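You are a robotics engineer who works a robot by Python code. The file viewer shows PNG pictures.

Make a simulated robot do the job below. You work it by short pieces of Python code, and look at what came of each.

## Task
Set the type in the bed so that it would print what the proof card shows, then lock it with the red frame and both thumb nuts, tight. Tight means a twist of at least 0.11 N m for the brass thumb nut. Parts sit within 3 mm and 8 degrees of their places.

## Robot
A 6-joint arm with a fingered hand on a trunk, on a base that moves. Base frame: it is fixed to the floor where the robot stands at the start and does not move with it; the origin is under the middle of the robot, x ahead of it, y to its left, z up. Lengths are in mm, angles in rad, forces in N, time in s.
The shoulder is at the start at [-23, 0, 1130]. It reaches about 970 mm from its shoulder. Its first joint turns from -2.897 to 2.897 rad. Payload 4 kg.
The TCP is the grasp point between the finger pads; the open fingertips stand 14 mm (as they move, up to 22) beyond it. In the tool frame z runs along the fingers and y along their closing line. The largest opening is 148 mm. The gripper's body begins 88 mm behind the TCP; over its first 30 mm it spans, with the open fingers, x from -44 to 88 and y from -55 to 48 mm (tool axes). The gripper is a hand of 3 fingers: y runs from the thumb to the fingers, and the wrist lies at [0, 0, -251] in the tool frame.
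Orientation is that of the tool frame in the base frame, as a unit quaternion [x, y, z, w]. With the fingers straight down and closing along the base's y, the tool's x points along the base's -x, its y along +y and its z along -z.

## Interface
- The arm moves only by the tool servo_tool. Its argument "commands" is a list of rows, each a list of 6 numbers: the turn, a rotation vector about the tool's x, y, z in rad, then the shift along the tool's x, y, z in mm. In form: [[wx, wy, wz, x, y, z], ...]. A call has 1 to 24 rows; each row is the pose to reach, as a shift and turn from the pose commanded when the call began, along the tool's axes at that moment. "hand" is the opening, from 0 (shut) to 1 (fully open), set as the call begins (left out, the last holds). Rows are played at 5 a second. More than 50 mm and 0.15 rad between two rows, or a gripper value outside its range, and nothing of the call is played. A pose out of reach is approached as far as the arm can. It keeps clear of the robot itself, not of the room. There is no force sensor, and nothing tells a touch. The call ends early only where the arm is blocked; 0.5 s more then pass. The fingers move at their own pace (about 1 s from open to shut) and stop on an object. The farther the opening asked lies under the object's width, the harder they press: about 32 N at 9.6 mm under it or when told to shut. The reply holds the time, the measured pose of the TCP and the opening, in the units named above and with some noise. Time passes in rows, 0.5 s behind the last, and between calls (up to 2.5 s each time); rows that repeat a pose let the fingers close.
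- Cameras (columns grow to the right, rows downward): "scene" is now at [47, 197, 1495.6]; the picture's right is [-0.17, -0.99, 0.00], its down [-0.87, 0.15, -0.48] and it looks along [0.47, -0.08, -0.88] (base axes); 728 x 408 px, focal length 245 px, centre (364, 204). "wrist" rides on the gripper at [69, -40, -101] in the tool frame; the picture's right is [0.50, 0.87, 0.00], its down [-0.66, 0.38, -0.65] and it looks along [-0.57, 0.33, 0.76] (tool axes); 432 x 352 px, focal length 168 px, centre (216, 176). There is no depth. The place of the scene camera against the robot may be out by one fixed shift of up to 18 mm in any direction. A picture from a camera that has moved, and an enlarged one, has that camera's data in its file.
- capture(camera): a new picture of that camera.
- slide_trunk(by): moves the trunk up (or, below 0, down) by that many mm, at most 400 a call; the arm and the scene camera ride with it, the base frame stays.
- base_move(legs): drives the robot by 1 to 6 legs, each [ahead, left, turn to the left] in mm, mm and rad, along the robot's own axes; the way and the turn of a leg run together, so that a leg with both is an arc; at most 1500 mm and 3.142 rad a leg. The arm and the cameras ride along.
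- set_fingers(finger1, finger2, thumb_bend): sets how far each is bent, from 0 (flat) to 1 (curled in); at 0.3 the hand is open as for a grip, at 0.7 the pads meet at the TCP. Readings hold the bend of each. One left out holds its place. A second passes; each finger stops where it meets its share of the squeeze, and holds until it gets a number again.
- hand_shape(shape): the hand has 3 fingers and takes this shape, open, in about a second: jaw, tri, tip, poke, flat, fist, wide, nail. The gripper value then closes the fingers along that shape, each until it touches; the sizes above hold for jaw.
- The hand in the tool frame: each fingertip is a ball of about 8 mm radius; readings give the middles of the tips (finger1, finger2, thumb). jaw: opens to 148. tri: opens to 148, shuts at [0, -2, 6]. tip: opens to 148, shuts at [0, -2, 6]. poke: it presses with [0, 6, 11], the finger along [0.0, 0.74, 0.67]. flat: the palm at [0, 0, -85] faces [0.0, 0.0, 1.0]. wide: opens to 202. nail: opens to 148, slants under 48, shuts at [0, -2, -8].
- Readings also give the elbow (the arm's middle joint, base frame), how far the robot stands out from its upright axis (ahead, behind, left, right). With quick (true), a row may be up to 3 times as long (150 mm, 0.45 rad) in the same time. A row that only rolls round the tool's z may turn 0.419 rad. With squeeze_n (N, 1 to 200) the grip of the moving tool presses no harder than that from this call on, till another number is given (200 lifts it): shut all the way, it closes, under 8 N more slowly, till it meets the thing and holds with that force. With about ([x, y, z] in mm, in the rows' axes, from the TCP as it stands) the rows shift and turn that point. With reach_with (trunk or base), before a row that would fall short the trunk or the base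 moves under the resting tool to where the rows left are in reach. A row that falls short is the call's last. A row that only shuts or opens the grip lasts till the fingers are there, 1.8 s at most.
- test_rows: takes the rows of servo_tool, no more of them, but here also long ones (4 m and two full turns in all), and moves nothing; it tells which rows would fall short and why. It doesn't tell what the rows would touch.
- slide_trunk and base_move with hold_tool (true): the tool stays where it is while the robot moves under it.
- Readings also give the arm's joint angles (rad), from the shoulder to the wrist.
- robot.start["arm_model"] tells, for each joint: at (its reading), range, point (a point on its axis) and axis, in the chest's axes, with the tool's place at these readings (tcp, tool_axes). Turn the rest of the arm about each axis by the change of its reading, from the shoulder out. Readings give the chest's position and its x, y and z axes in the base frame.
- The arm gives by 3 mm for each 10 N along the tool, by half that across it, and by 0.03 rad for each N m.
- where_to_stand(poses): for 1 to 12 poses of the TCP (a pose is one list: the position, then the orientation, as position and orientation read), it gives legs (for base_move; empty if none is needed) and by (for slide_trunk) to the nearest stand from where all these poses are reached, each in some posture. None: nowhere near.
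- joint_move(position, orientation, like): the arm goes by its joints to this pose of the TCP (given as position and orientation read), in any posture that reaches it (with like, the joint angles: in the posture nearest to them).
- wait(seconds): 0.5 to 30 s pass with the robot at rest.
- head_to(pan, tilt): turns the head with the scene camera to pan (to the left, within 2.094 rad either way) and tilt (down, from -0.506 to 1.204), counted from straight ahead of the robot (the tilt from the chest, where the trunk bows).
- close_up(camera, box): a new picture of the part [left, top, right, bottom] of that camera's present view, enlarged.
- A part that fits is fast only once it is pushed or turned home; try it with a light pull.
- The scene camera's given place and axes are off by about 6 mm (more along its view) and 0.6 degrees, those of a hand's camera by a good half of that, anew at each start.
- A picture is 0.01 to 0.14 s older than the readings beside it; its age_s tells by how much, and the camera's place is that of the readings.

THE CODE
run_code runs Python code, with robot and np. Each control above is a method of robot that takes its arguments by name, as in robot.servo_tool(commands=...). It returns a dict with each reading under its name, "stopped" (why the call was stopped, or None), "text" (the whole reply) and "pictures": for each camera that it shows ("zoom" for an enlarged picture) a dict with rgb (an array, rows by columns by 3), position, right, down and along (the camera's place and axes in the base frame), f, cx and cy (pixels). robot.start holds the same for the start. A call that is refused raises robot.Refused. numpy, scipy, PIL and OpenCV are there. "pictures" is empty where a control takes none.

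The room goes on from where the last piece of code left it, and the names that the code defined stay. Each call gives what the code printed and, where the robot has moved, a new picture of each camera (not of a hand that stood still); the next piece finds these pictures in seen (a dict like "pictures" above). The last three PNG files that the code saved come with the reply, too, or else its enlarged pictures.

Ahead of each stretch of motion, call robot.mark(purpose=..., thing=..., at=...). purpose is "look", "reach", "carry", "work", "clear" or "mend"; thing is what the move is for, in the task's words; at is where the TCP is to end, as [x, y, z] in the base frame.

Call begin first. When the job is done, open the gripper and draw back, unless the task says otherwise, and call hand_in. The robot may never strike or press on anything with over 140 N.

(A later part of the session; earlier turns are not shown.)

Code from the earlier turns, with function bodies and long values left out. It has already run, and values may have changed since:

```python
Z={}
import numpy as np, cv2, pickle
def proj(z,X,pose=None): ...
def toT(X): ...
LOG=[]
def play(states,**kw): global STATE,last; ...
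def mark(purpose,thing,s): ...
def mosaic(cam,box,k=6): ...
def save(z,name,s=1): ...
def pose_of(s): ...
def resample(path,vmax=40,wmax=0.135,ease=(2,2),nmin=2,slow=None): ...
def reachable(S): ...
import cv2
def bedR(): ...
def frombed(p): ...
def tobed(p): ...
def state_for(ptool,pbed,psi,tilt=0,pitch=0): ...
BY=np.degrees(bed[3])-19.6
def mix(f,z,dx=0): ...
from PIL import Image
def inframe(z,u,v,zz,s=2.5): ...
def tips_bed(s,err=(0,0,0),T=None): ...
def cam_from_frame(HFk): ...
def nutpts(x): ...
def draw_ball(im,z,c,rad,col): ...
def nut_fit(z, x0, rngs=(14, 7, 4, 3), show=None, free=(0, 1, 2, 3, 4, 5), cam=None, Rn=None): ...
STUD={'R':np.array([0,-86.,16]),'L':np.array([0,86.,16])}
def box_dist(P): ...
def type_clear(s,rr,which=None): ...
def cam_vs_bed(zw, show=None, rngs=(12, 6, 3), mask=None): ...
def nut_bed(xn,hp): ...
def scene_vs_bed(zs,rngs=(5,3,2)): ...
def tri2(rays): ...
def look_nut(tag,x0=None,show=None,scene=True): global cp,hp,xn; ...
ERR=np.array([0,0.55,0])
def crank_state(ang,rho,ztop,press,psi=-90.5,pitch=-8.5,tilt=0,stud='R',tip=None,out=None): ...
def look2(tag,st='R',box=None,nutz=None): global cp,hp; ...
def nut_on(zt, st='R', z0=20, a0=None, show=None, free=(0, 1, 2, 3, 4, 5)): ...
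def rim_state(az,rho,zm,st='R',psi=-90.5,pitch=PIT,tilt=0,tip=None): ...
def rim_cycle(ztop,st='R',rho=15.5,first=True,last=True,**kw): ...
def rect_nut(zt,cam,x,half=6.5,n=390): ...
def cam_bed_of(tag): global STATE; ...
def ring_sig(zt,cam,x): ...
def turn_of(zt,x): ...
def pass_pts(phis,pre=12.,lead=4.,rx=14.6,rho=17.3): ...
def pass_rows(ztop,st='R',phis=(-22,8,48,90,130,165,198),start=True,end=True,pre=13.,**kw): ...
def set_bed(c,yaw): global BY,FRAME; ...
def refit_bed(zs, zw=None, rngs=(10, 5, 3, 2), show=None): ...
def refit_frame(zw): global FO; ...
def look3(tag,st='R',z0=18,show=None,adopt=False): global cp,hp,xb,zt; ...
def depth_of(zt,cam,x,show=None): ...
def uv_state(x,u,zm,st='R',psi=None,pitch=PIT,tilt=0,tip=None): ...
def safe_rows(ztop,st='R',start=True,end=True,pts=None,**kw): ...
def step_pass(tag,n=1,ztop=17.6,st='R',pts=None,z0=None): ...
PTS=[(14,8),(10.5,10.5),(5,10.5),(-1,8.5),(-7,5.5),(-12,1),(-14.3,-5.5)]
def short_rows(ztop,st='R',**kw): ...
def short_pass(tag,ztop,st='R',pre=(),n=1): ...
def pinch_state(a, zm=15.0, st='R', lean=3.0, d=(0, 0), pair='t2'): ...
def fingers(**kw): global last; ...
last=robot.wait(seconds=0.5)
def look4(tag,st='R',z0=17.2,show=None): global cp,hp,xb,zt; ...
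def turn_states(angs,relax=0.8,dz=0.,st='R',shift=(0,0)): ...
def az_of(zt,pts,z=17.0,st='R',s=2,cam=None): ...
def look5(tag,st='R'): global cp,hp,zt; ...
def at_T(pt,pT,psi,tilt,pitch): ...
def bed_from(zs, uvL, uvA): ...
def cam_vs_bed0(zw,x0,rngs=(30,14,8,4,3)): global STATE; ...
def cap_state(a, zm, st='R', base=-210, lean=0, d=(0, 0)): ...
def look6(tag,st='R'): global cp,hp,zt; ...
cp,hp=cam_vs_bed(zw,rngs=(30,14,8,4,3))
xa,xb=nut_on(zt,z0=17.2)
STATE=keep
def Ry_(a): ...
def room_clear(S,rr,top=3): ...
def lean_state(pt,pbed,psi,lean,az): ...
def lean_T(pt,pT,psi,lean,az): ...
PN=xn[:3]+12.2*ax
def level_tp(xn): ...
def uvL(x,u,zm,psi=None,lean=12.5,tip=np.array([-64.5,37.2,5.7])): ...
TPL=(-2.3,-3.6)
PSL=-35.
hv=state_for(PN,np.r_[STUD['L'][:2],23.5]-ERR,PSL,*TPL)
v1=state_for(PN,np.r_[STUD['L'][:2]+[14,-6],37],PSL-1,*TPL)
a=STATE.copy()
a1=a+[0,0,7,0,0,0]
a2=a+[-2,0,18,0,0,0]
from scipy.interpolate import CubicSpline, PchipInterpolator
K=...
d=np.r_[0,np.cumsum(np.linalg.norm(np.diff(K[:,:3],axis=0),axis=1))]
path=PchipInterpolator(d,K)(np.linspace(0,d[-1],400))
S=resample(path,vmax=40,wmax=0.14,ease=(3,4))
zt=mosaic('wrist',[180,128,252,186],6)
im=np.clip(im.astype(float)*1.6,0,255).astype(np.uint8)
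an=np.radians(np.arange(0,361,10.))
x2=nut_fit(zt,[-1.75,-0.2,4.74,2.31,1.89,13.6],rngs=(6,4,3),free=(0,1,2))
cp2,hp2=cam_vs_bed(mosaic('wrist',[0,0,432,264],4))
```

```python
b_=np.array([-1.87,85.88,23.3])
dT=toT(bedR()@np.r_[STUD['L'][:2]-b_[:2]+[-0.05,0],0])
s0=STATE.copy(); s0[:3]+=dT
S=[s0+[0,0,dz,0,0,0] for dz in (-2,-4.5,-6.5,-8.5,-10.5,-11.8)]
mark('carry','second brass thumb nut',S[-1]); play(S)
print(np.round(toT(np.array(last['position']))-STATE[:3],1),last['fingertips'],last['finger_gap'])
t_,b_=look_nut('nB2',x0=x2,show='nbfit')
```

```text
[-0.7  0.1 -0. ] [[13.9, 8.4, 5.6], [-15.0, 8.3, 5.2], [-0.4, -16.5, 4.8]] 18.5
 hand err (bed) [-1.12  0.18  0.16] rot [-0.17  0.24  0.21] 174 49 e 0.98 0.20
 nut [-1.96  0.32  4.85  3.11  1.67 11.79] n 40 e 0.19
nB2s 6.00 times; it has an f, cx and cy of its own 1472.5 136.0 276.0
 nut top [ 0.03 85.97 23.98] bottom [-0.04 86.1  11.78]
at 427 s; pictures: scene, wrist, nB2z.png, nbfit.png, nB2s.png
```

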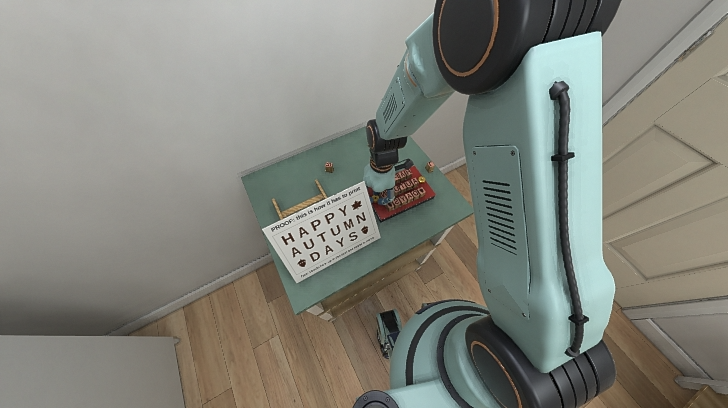

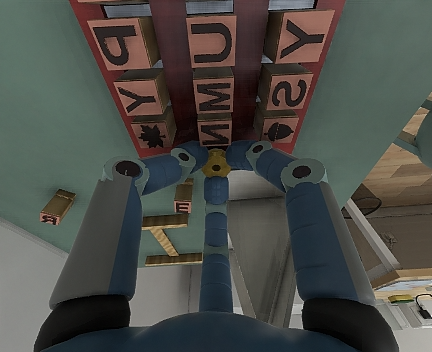

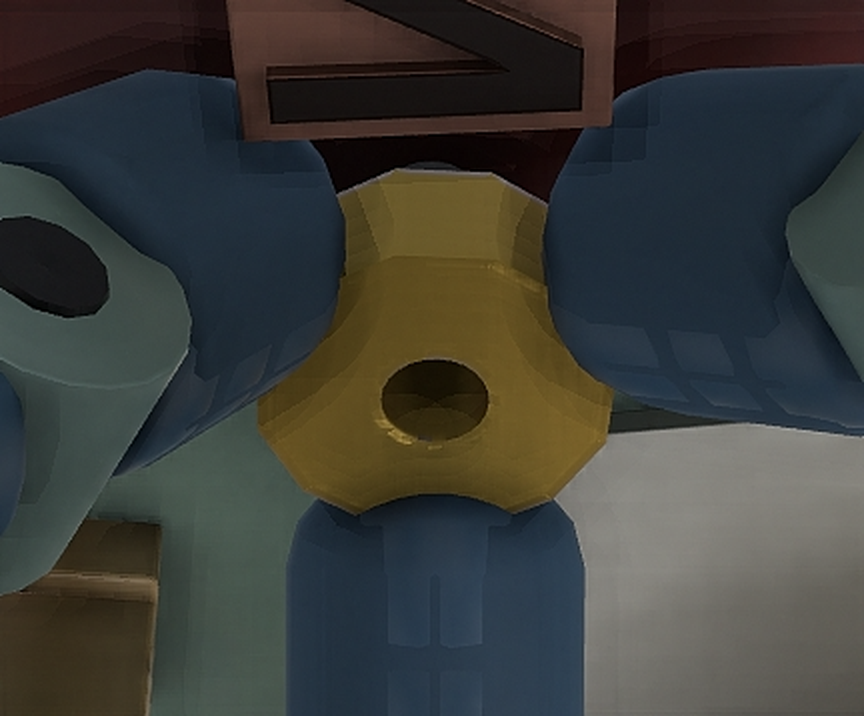

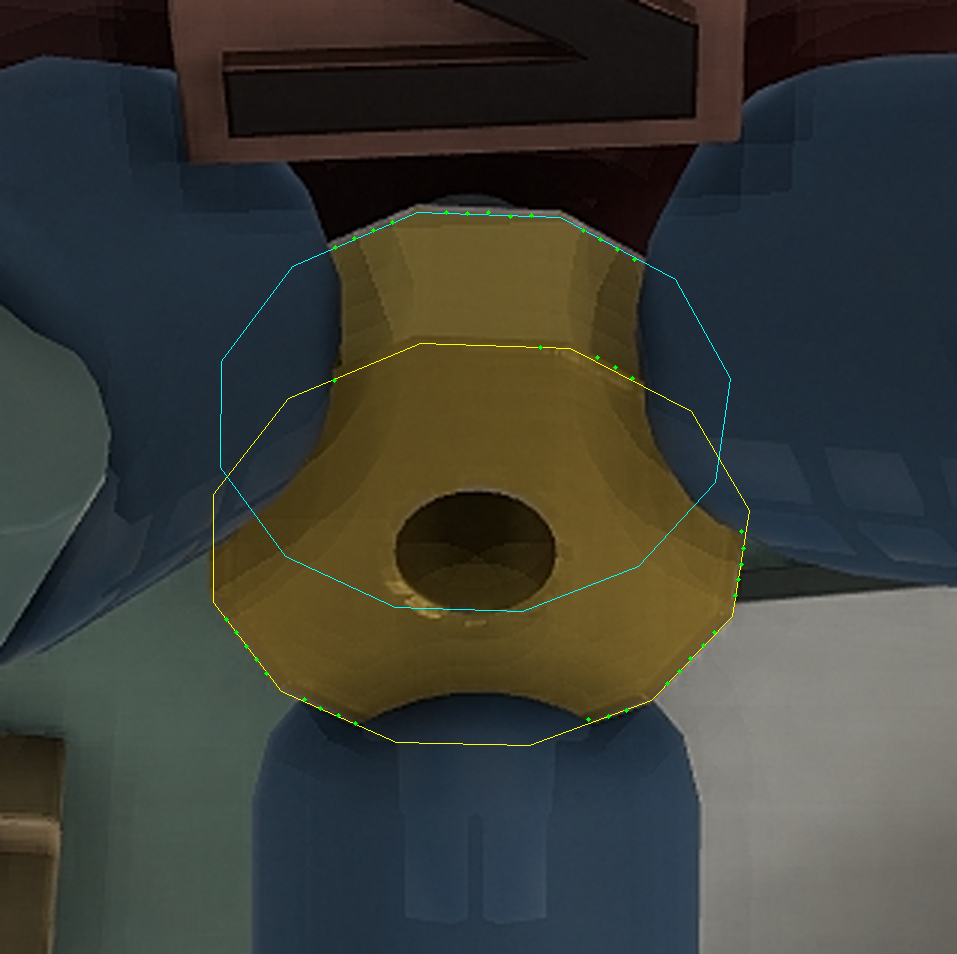

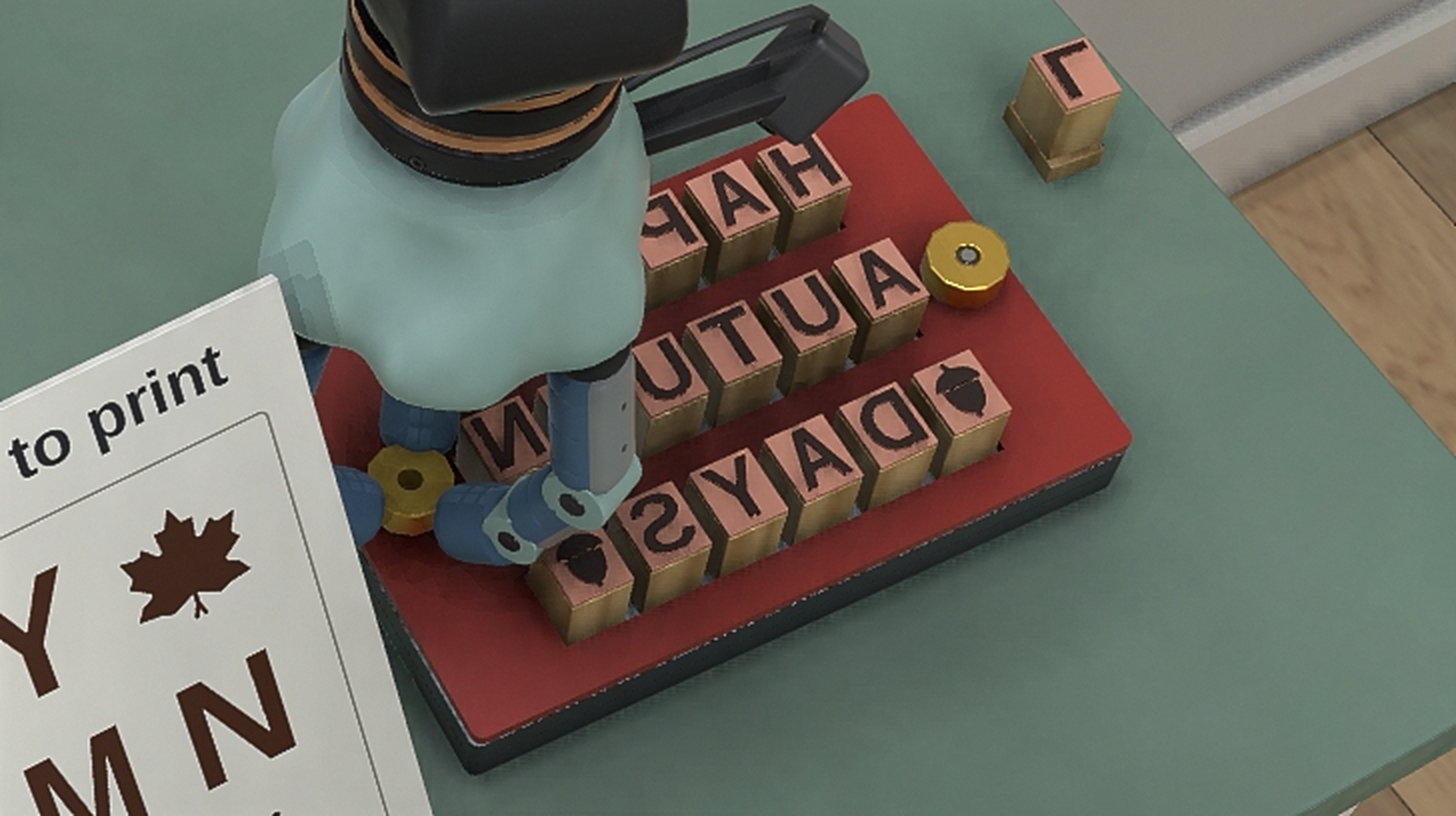

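```python
s0=STATE.copy()
for dz in (0,2,10,18): 
    s=s0+[0,0,dz,0,0,0]; print(dz,np.round(type_clear(s,(21,21,21))[0],1),room_clear([s],(21,21,21),1))
S=[s0+[0,0,0.5,0,0,0],s0+[0,0,2,0,0,0],s0+[0,0,8,0,0,0],s0+[0,-0.5,17,0,0,0]]
mark('clear','second brass thumb nut',S[-1]); play(S,hand=0.128)
print(np.round(toT(np.array(last['position']))-STATE[:3],1),last['fingertips'],last['finger_gap'])
look3('nB3','L',z0=21,show='nbfit')
depth_of(zt,(bedR().T@cp[0],tobed(cp[1])),xb)
```

```text
0 [-2.1 30.6 -1.8] [(11.8, 'card', 0, 23)]
2 [-0.5 30.6 -0.3] [(11.1, 'card', 0, 23)]
10 [ 4.3 31.6  2.8] [(8.6, 'card', 0, 23)]
18 [ 9.7 34.   8.1] [(6.5, 'card', 0, 23)]
[-1.1  0.1  0.8] [[17.3, 10.0, 5.6], [-17.6, 9.7, 6.4], [-0.1, -20.5, 6.4]] 25.7
nB3s 6.00 times; it has an f, cx and cy of its own 1472.5 136.0 264.0
 hand err (bed) [-1.74 -0.01  0.88] rot [0.16 0.19 0.12] 206 63 e 0.93 0.26
 tips [[-19.0, 74.1, 40.8], [-0.3, 103.6, 41.4], [16.1, 72.9, 38.7]] [[17.3, 10.0, 5.6], [-17.6, 9.7, 6.4], [-0.1, -20.5, 6.4]]
 nut [-0.25 86.   20.23  0.    0.   10.04] n 63 e 0.54
 nut [-0.41 86.47 19.85 -1.48 -0.74  9.34] n 66 e 0.26
 turn (mod 360) 172.7  corr 0.35 next 0.30
 bore [-0.3  86.25  3.37] disc [-0.32 86.08  2.04] view [ 0.   -0.75] -> stud depth 4.07
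at 428 s; pictures: scene, wrist, nB3s.png, nbfit.png, nB3z.png
```

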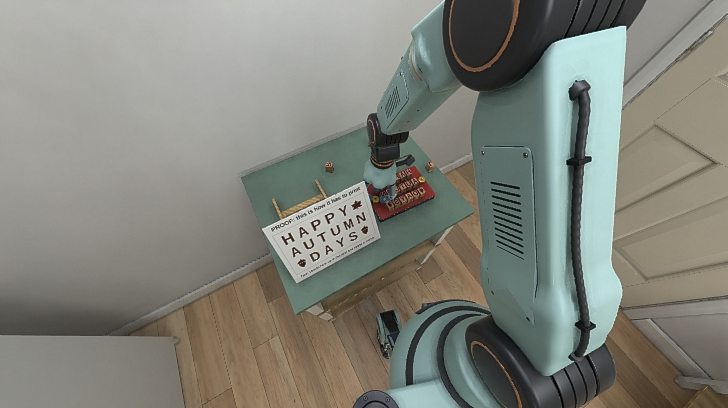

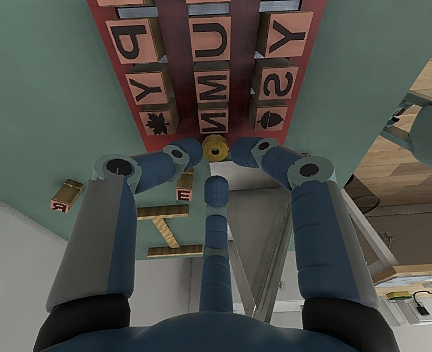

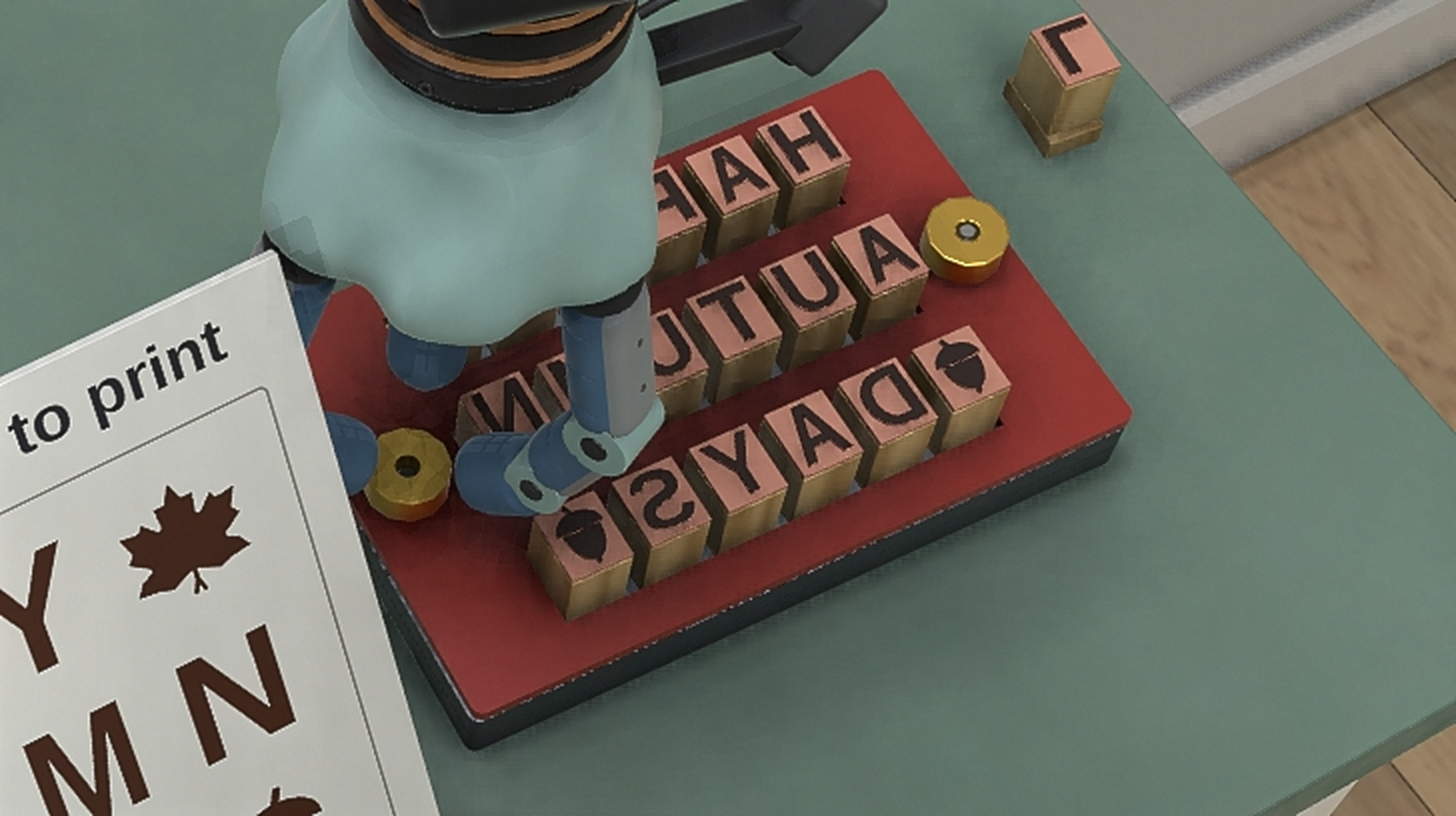

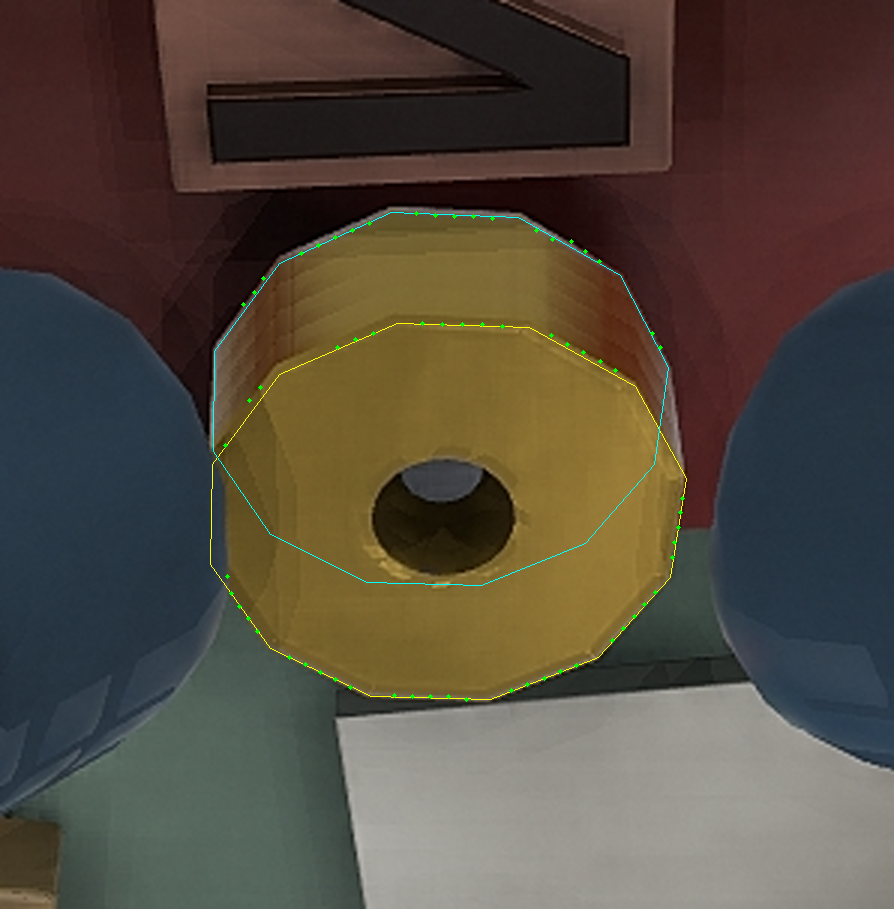

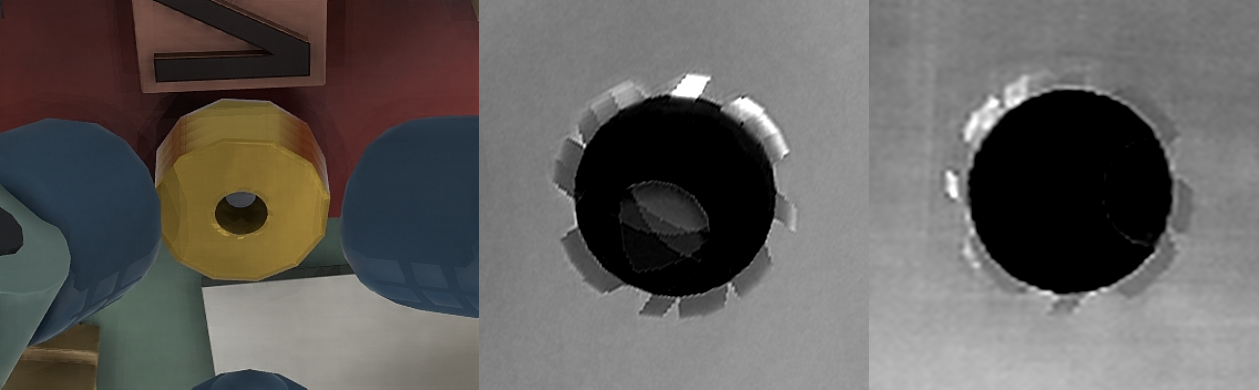

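```python
TIP2=np.array([-64.5,37.2,5.7])
def uvL(x,u,zm,psi=None,lean=12.5,tip=None):
    psi=BY-32 if psi is None else psi
    p=np.r_[STUD['L'][:2]-np.array([x,-u]),zm]
    return lean_state(TIP2 if tip is None else tip,p-np.array(ERRL),psi,lean,psi+120)
ERRL=[-1.0,0.3,0.3]
def rowsL(ztop,start=True,end=True,pts=None):
    zm=max(13.6,ztop-4.5); zh=ztop+11.5; S=[]
    if start: S+=[uvL(20.5,6,zm+2.5)]
    S+=[uvL(x,u,zm) for x,u in (pts or PTS)]
    if end: S+=[uvL(-20,-7,zm+5.5),uvL(-10,-3,zh),uvL(18,4,zh)]
    return S
h0=uvL(18,6,34); print(np.round(STATE,1),np.round(h0,1))
T=[STATE+(h0-STATE)*f+[0,0,dz,0,0,0] for f,dz in ((0.2,2),(0.5,3),(0.8,2),(1,0))]
for s in [STATE]+T: print(np.round(s,1),[room_clear([s],(r,r,r),1)[0] for r in (21,50,75)],[np.round(type_clear(s,(r,r,r))[0].min(),1) for r in (21,50,75)])
S=rowsL(20.5)
for s in S: print(np.round(s,1),np.round(type_clear(s,(75,75,75))[0],1),np.round(type_clear(s,(75,75,75))[1],1))
print(reachable(T+S))
print([ (s[:3].round(1).tolist(),r['fingertips']) for s,r in LOG[142:145]])
```

```text
[413.2 -34.  865.2 -35.   -2.3  -3.6] [388.7 -95.6 875.  -35.1  10.8   6.2]
[413.2 -34.  865.2 -35.   -2.3  -3.6] [(7.2, 'card', 0, 23), (7.2, 'card', 0, 23), (7.2, 'card', 0, 23)] [np.float64(7.2), np.float64(1.7), np.float64(7.5)]
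[408.3 -46.3 869.2 -35.    0.3  -1.6] [(11.1, 'card', 0, 23), (11.1, 'card', 0, 23), (11.1, 'card', 0, 23)] [np.float64(8.7), np.float64(7.4), np.float64(9.4)]
[400.9 -64.8 873.1 -35.    4.3   1.3] [(20.1, 'card', 0, 23), (17.8, 'card', 0, 12), (16.2, 'card', 0, 12)] [np.float64(12.3), np.float64(14.0), np.float64(14.8)]
[393.6 -83.3 875.  -35.    8.2   4.3] [(30.3, 'card', 0, 23), (25.1, 'card', 0, 11), (22.3, 'card', 0, 11)] [np.float64(11.9), np.float64(13.7), np.float64(20.4)]
[388.7 -95.6 875.  -35.1  10.8   6.2] [(37.4, 'card', 0, 23), (32.0, 'card', 0, 11), (28.6, 'card', 0, 11)] [np.float64(12.1), np.float64(6.2), np.float64(19.7)]
[386.2 -95.5 859.5 -35.1  10.8   6.2] [33.7 19.3  7.5] [28.8  4.3 28.9]
[392.8 -93.8 857.  -35.1  10.8   6.2] [26.8 19.9  5. ] [26.3  1.8 26.4]
[396.5 -91.5 857.  -35.1  10.8   6.2] [23.6 22.3  5. ] [26.3  1.8 26.4]
[401.9 -91.8 857.  -35.1  10.8   6.2] [18.7 22.3  6.1] [26.3  1.8 26.4]
[407.8 -94.1 857.  -35.1  10.8   6.2] [13.8 20.3  9.2] [26.3  1.8 26.4]
[413.7 -97.4 857.  -35.1  10.8   6.2] [ 9.4 17.3 13.4] [26.3  1.8 26.4]
[ 418.4 -102.2  857.   -35.1   10.8    6.2] [ 6.6 12.9 17.5] [26.3  1.8 26.4]
[ 420.4 -108.8  857.   -35.1   10.8    6.2] [ 5.7  6.9 19.5] [26.3  1.8 26.4]
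[ 426.  -110.6  862.5  -35.1   10.8    6.2] [10.4  7.2 27.2] [31.8  7.3 31.9]
[ 416.2 -106.1  873.   -35.1   10.8    6.2] [22.3  9.7 27.4] [42.3 17.8 42.4]
[388.6 -97.6 873.  -35.1  10.8   6.2] [38.6 17.3 21.1] [42.3 17.8 42.4]
every row is in reach
[([394.1, -126.1, 873.8], [[64.2, 36.8, 5.7], [-65.2, 37.1, 5.2], [0.7, -74.0, 6.0]]), ([432.5, -125.7, 873.8], [[64.2, 36.8, 5.7], [-65.2, 37.1, 5.2], [-0.2, -74.6, 6.4]]), ([416.3, -148.4, 857.6], [[64.2, 36.8, 5.7], [-65.2, 37.1, 5.2], [0.0, -79.1, 5.4]])]
at 428 s; pictures: scene, wrist
```

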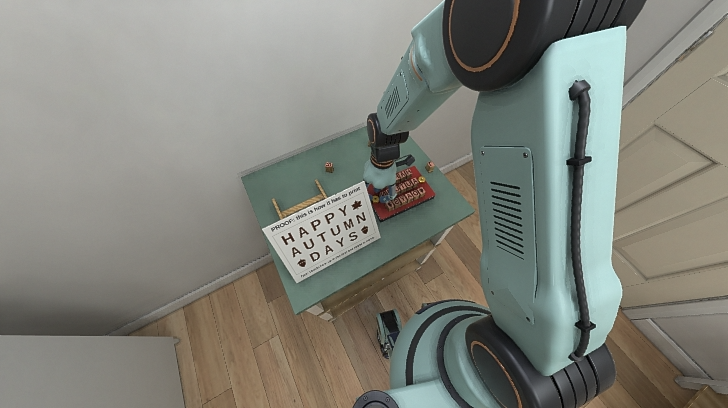

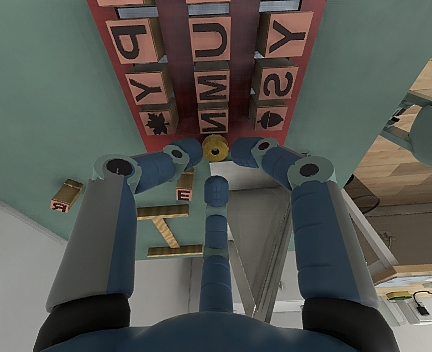

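```python
h0=uvL(18,5,32.5)
T=[STATE+(h0-STATE)*f+[0,0,dz,0,0,0] for f,dz in ((0.22,6),(0.55,6),(0.85,3),(1,0))]
print([room_clear([s],(50,50,50),1) for s in T])
mark('reach','second brass thumb nut',h0); play(T,hand=0.66,squeeze_n=9)
print(np.round(toT(np.array(last['position']))-STATE[:3],1),last['fingertips'],last['finger_gap'])
look3('nB4','L',z0=21,show='nbfit')
depth_of(zt,(bedR().T@cp[0],tobed(cp[1])),xb)
```

```text
[[(11.5, 'card', 0, 23)], [(18.7, 'card', 0, 12)], [(27.2, 'card', 0, 11)], [(33.3, 'card', 0, 11)]]
[-1.7 -0.8  1.8] [[64.6, 37.1, 6.5], [-65.5, 37.1, 6.1], [0.4, -74.8, 5.4]] 133.2
nB4s 6.00 times; it has an f, cx and cy of its own 1472.5 136.0 264.0
 hand err (bed) [-0.78 -0.59  1.95] rot [-0.25  0.11  0.23] 442 137 e 0.77 0.06
 tips [[-87.2, -16.5, 57.8], [-17.7, 90.7, 33.3], [41.7, -21.9, 58.8]] [[64.6, 37.1, 6.5], [-65.5, 37.1, 6.1], [0.4, -74.8, 5.4]]
 nut [-0.25 86.   19.96  0.    0.    8.25] n 64 e 0.48
 nut [-0.25 86.53 19.58 -1.3  -0.08  8.91] n 70 e 0.27
 turn (mod 360) 173.1  corr 0.67 next 0.53
 bore [-0.3  86.38  3.36] disc [-0.35 86.13  1.93] view [-0.16 -0.84] -> stud depth 3.87
at 429 s; pictures: scene, wrist, nB4s.png, nbfit.png, nB4z.png
```

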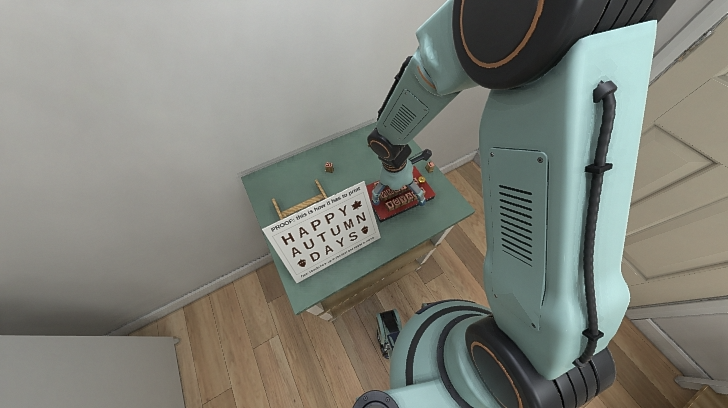

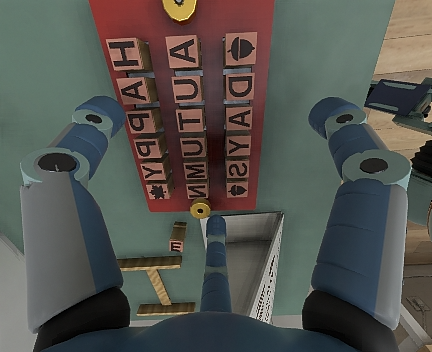

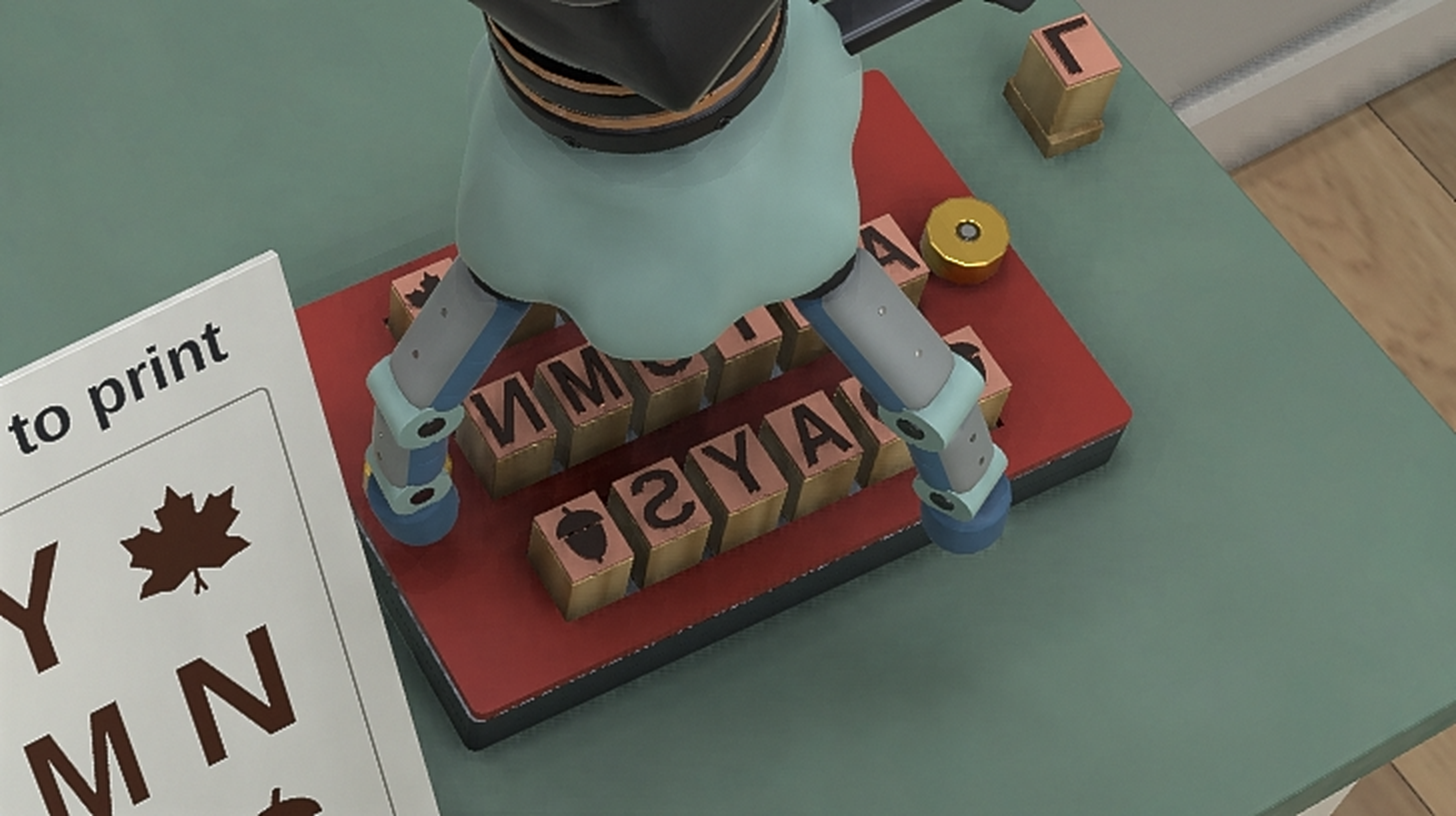

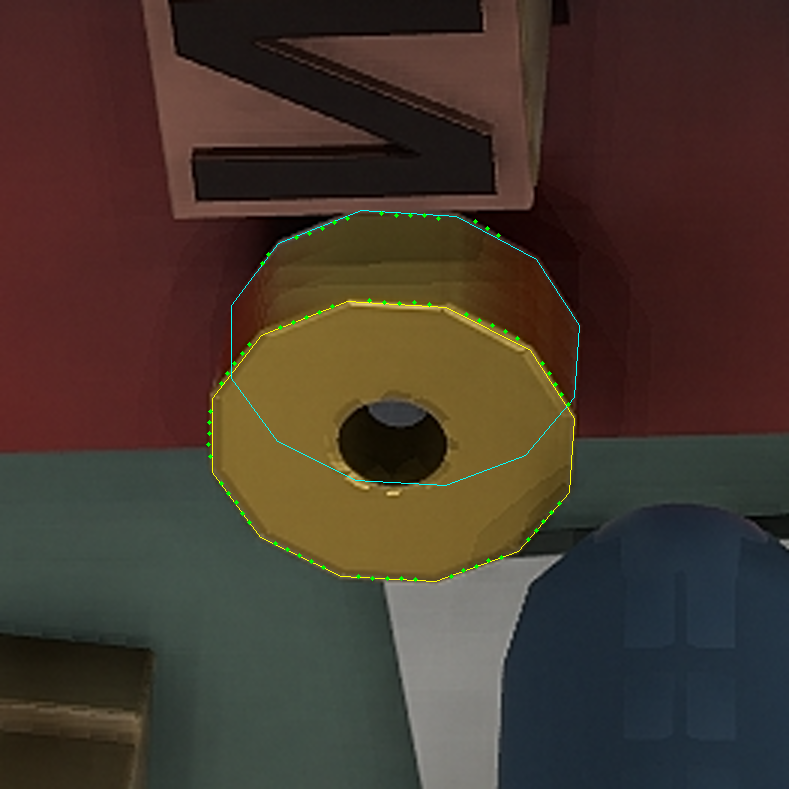

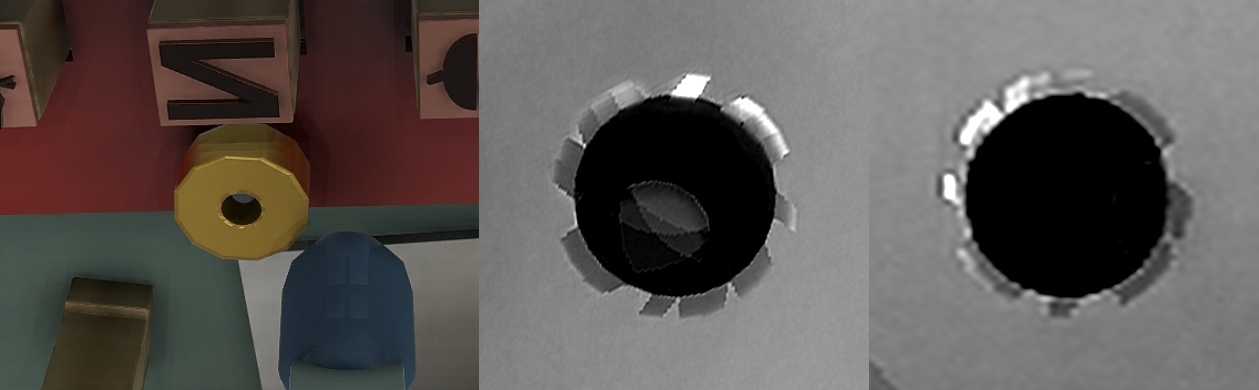

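```python
ERRL=[-0.7,0.0,0.6]
def passL(tag,n=1,ztop=20.5,pts=None,z0=None,**kw):
    S=[]
    for k in range(n): S+=rowsL(ztop-0.42*k,pts=pts)
    mark('work','second brass thumb nut',S[-1]); play(S,**kw)
    look3(tag,'L',z0=z0 or ztop); return depth_of(zt,(bedR().T@cp[0],tobed(cp[1])),xb)
passL('nB5',1,20.5)
```

```text
nB5s 6.00 times; it has an f, cx and cy of its own 1472.5 136.0 264.0
 hand err (bed) [-0.52  1.74  1.06] rot [-0.33 -0.03  0.3 ] 441 118 e 0.79 0.08
 tips [[-88.4, -14.8, 56.2], [-17.8, 92.3, 31.5], [41.7, -20.2, 57.3]] [[65.1, 38.1, 6.2], [-65.5, 37.1, 6.1], [0.4, -74.8, 5.4]]
 nut [-0.25 86.   19.68  0.    0.   23.56] n 63 e 0.41
 nut [-0.21 86.83 18.92 -1.07 -0.21 23.01] n 65 e 0.27
 turn (mod 360) 279.0  corr 0.87 next 0.32
 bore [-0.2  86.68  3.36] disc [-0.24 86.36  1.77] view [-0.16 -0.83] -> stud depth 3.30
at 432 s; pictures: scene, wrist, nB5s.png, nB5z.png
```

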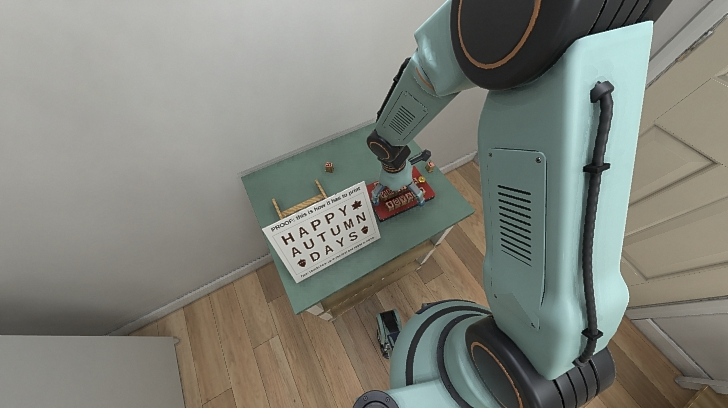

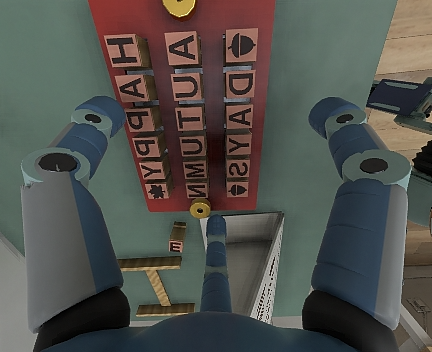

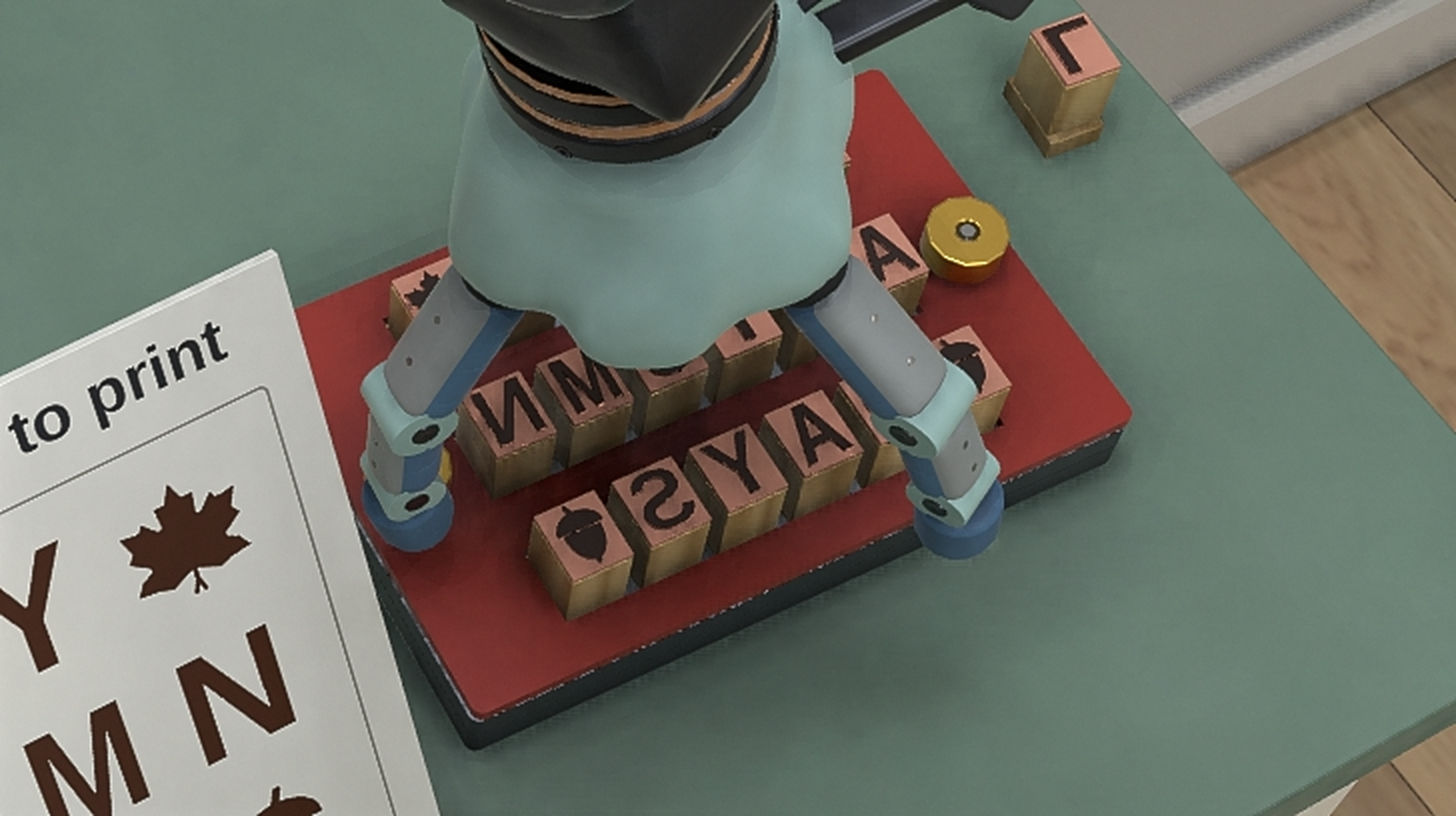

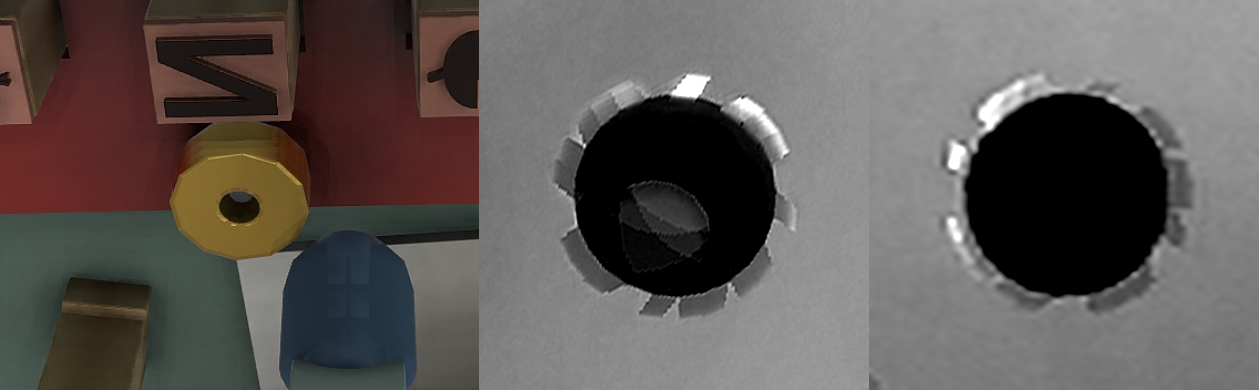

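```python
ERRL=[-0.6,1.0,0.8]
passL('nB6',2,19.7,z0=19,hand=0.66,squeeze_n=11)
```

```text
nB6s 6.00 times; it has an f, cx and cy of its own 1472.5 136.0 264.0
 hand err (bed) [-0.26  0.03  0.47] rot [-0.35 -0.05  0.19] 437 121 e 0.78 0.06
 tips [[-88.3, -17.4, 54.2], [-17.4, 89.0, 30.3], [41.7, -23.0, 55.4]] [[65.1, 38.1, 6.2], [-64.9, 36.6, 5.4], [0.4, -74.8, 5.4]]
 nut [-0.25 86.   19.01  0.    0.   12.86] n 57 e 0.25
 nut [-0.3  86.44 18.76 -1.36 -0.58 12.57] n 57 e 0.22
 turn (mod 360) 139.5  corr 0.64 next 0.27
 bore [-0.28 86.3   3.36] disc [-0.3  86.12  1.95] view [-0.16 -0.86] -> stud depth 2.96
at 437 s; pictures: scene, wrist, nB6s.png, nB6z.png
```

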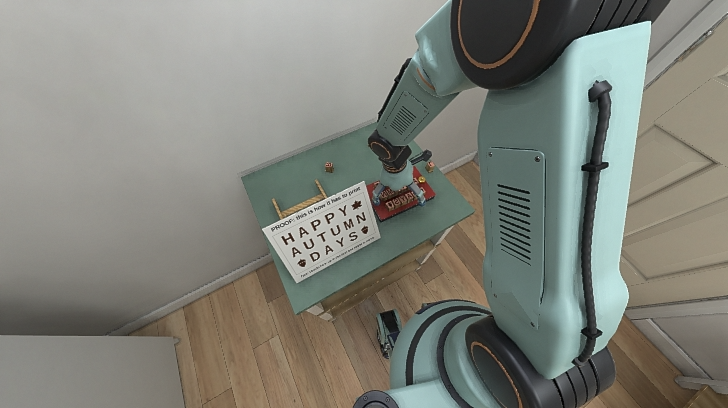

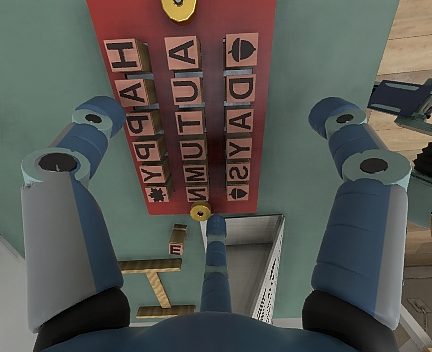

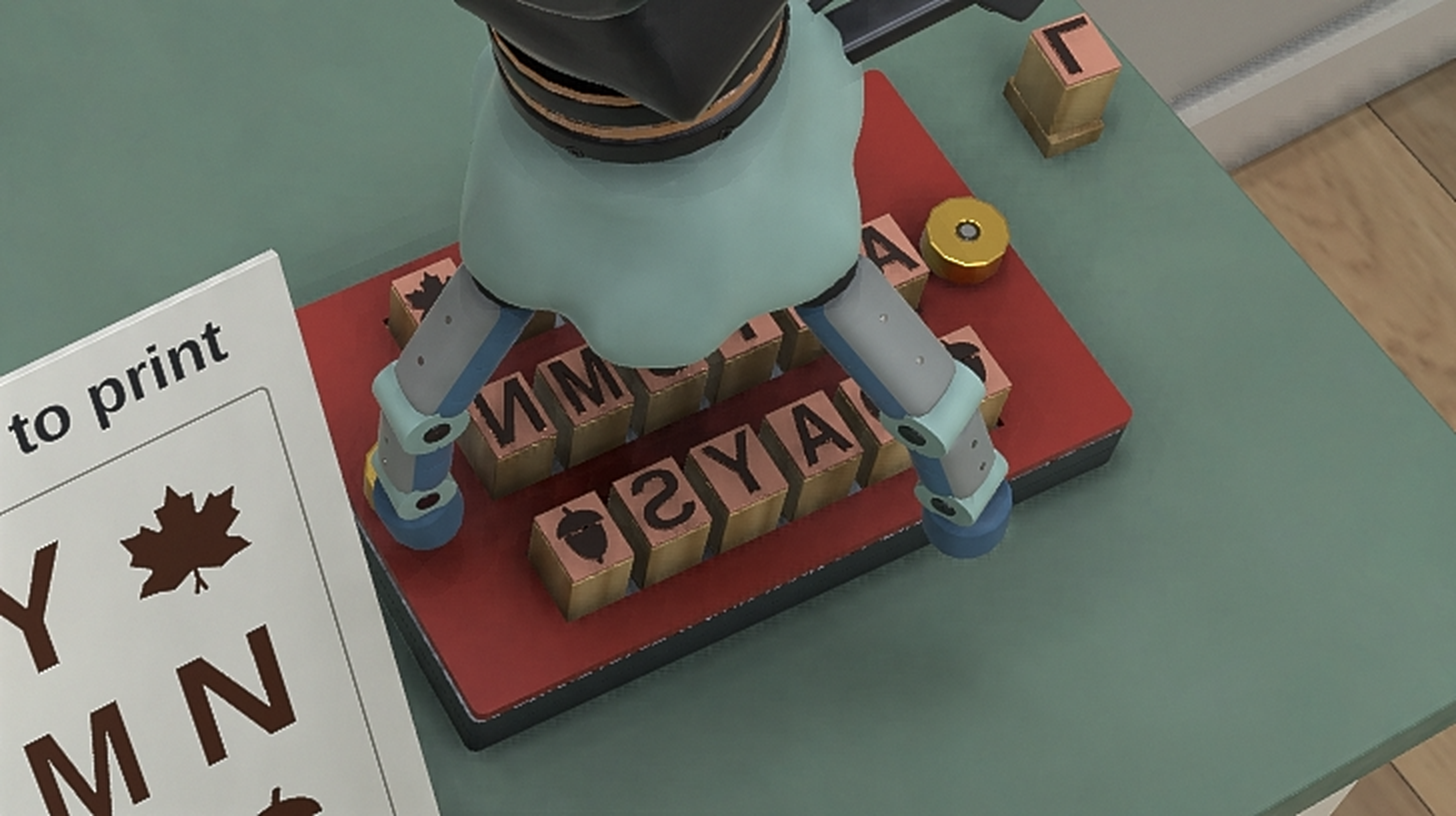

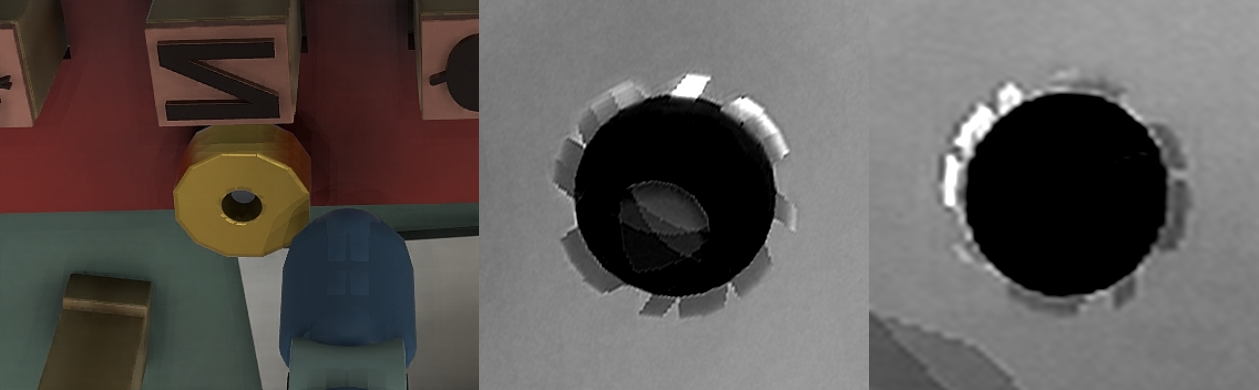

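```python
PTS2=[(14,8),(10.5,10.5),(5,10.5),(-1,8.5),(-7,5.5),(-12,1),(-14.3,-5),(-16,-6.5)]
ERRL=[-0.5,0.6,0.7]
passL('nB7',2,19.1,pts=PTS2,z0=18.3)
_=None
```

```text
nB7s 6.00 times; it has an f, cx and cy of its own 1472.5 136.0 264.0
 hand err (bed) [-0.41 -1.68  0.46] rot [-0.32 -0.06  0.05] 440 125 e 0.78 0.06
 tips [[-88.6, -18.5, 53.7], [-17.2, 87.7, 28.7], [41.4, -24.5, 54.8]] [[65.1, 38.1, 6.2], [-65.3, 36.5, 6.5], [0.4, -74.8, 5.4]]
 nut [-0.25 86.   18.42  0.    0.   27.92] n 53 e 0.27
 nut [-0.31 86.41 18.12 -1.05 -0.34 26.82] n 53 e 0.12
 turn (mod 360) 5.2  corr 0.60 next 0.41
 bore [-0.3  86.35  3.36] disc [-0.33 86.25  1.88] view [-0.16 -0.87] -> stud depth 2.22
at 442 s; pictures: scene, wrist, nB7s.png, nB7z.png
```

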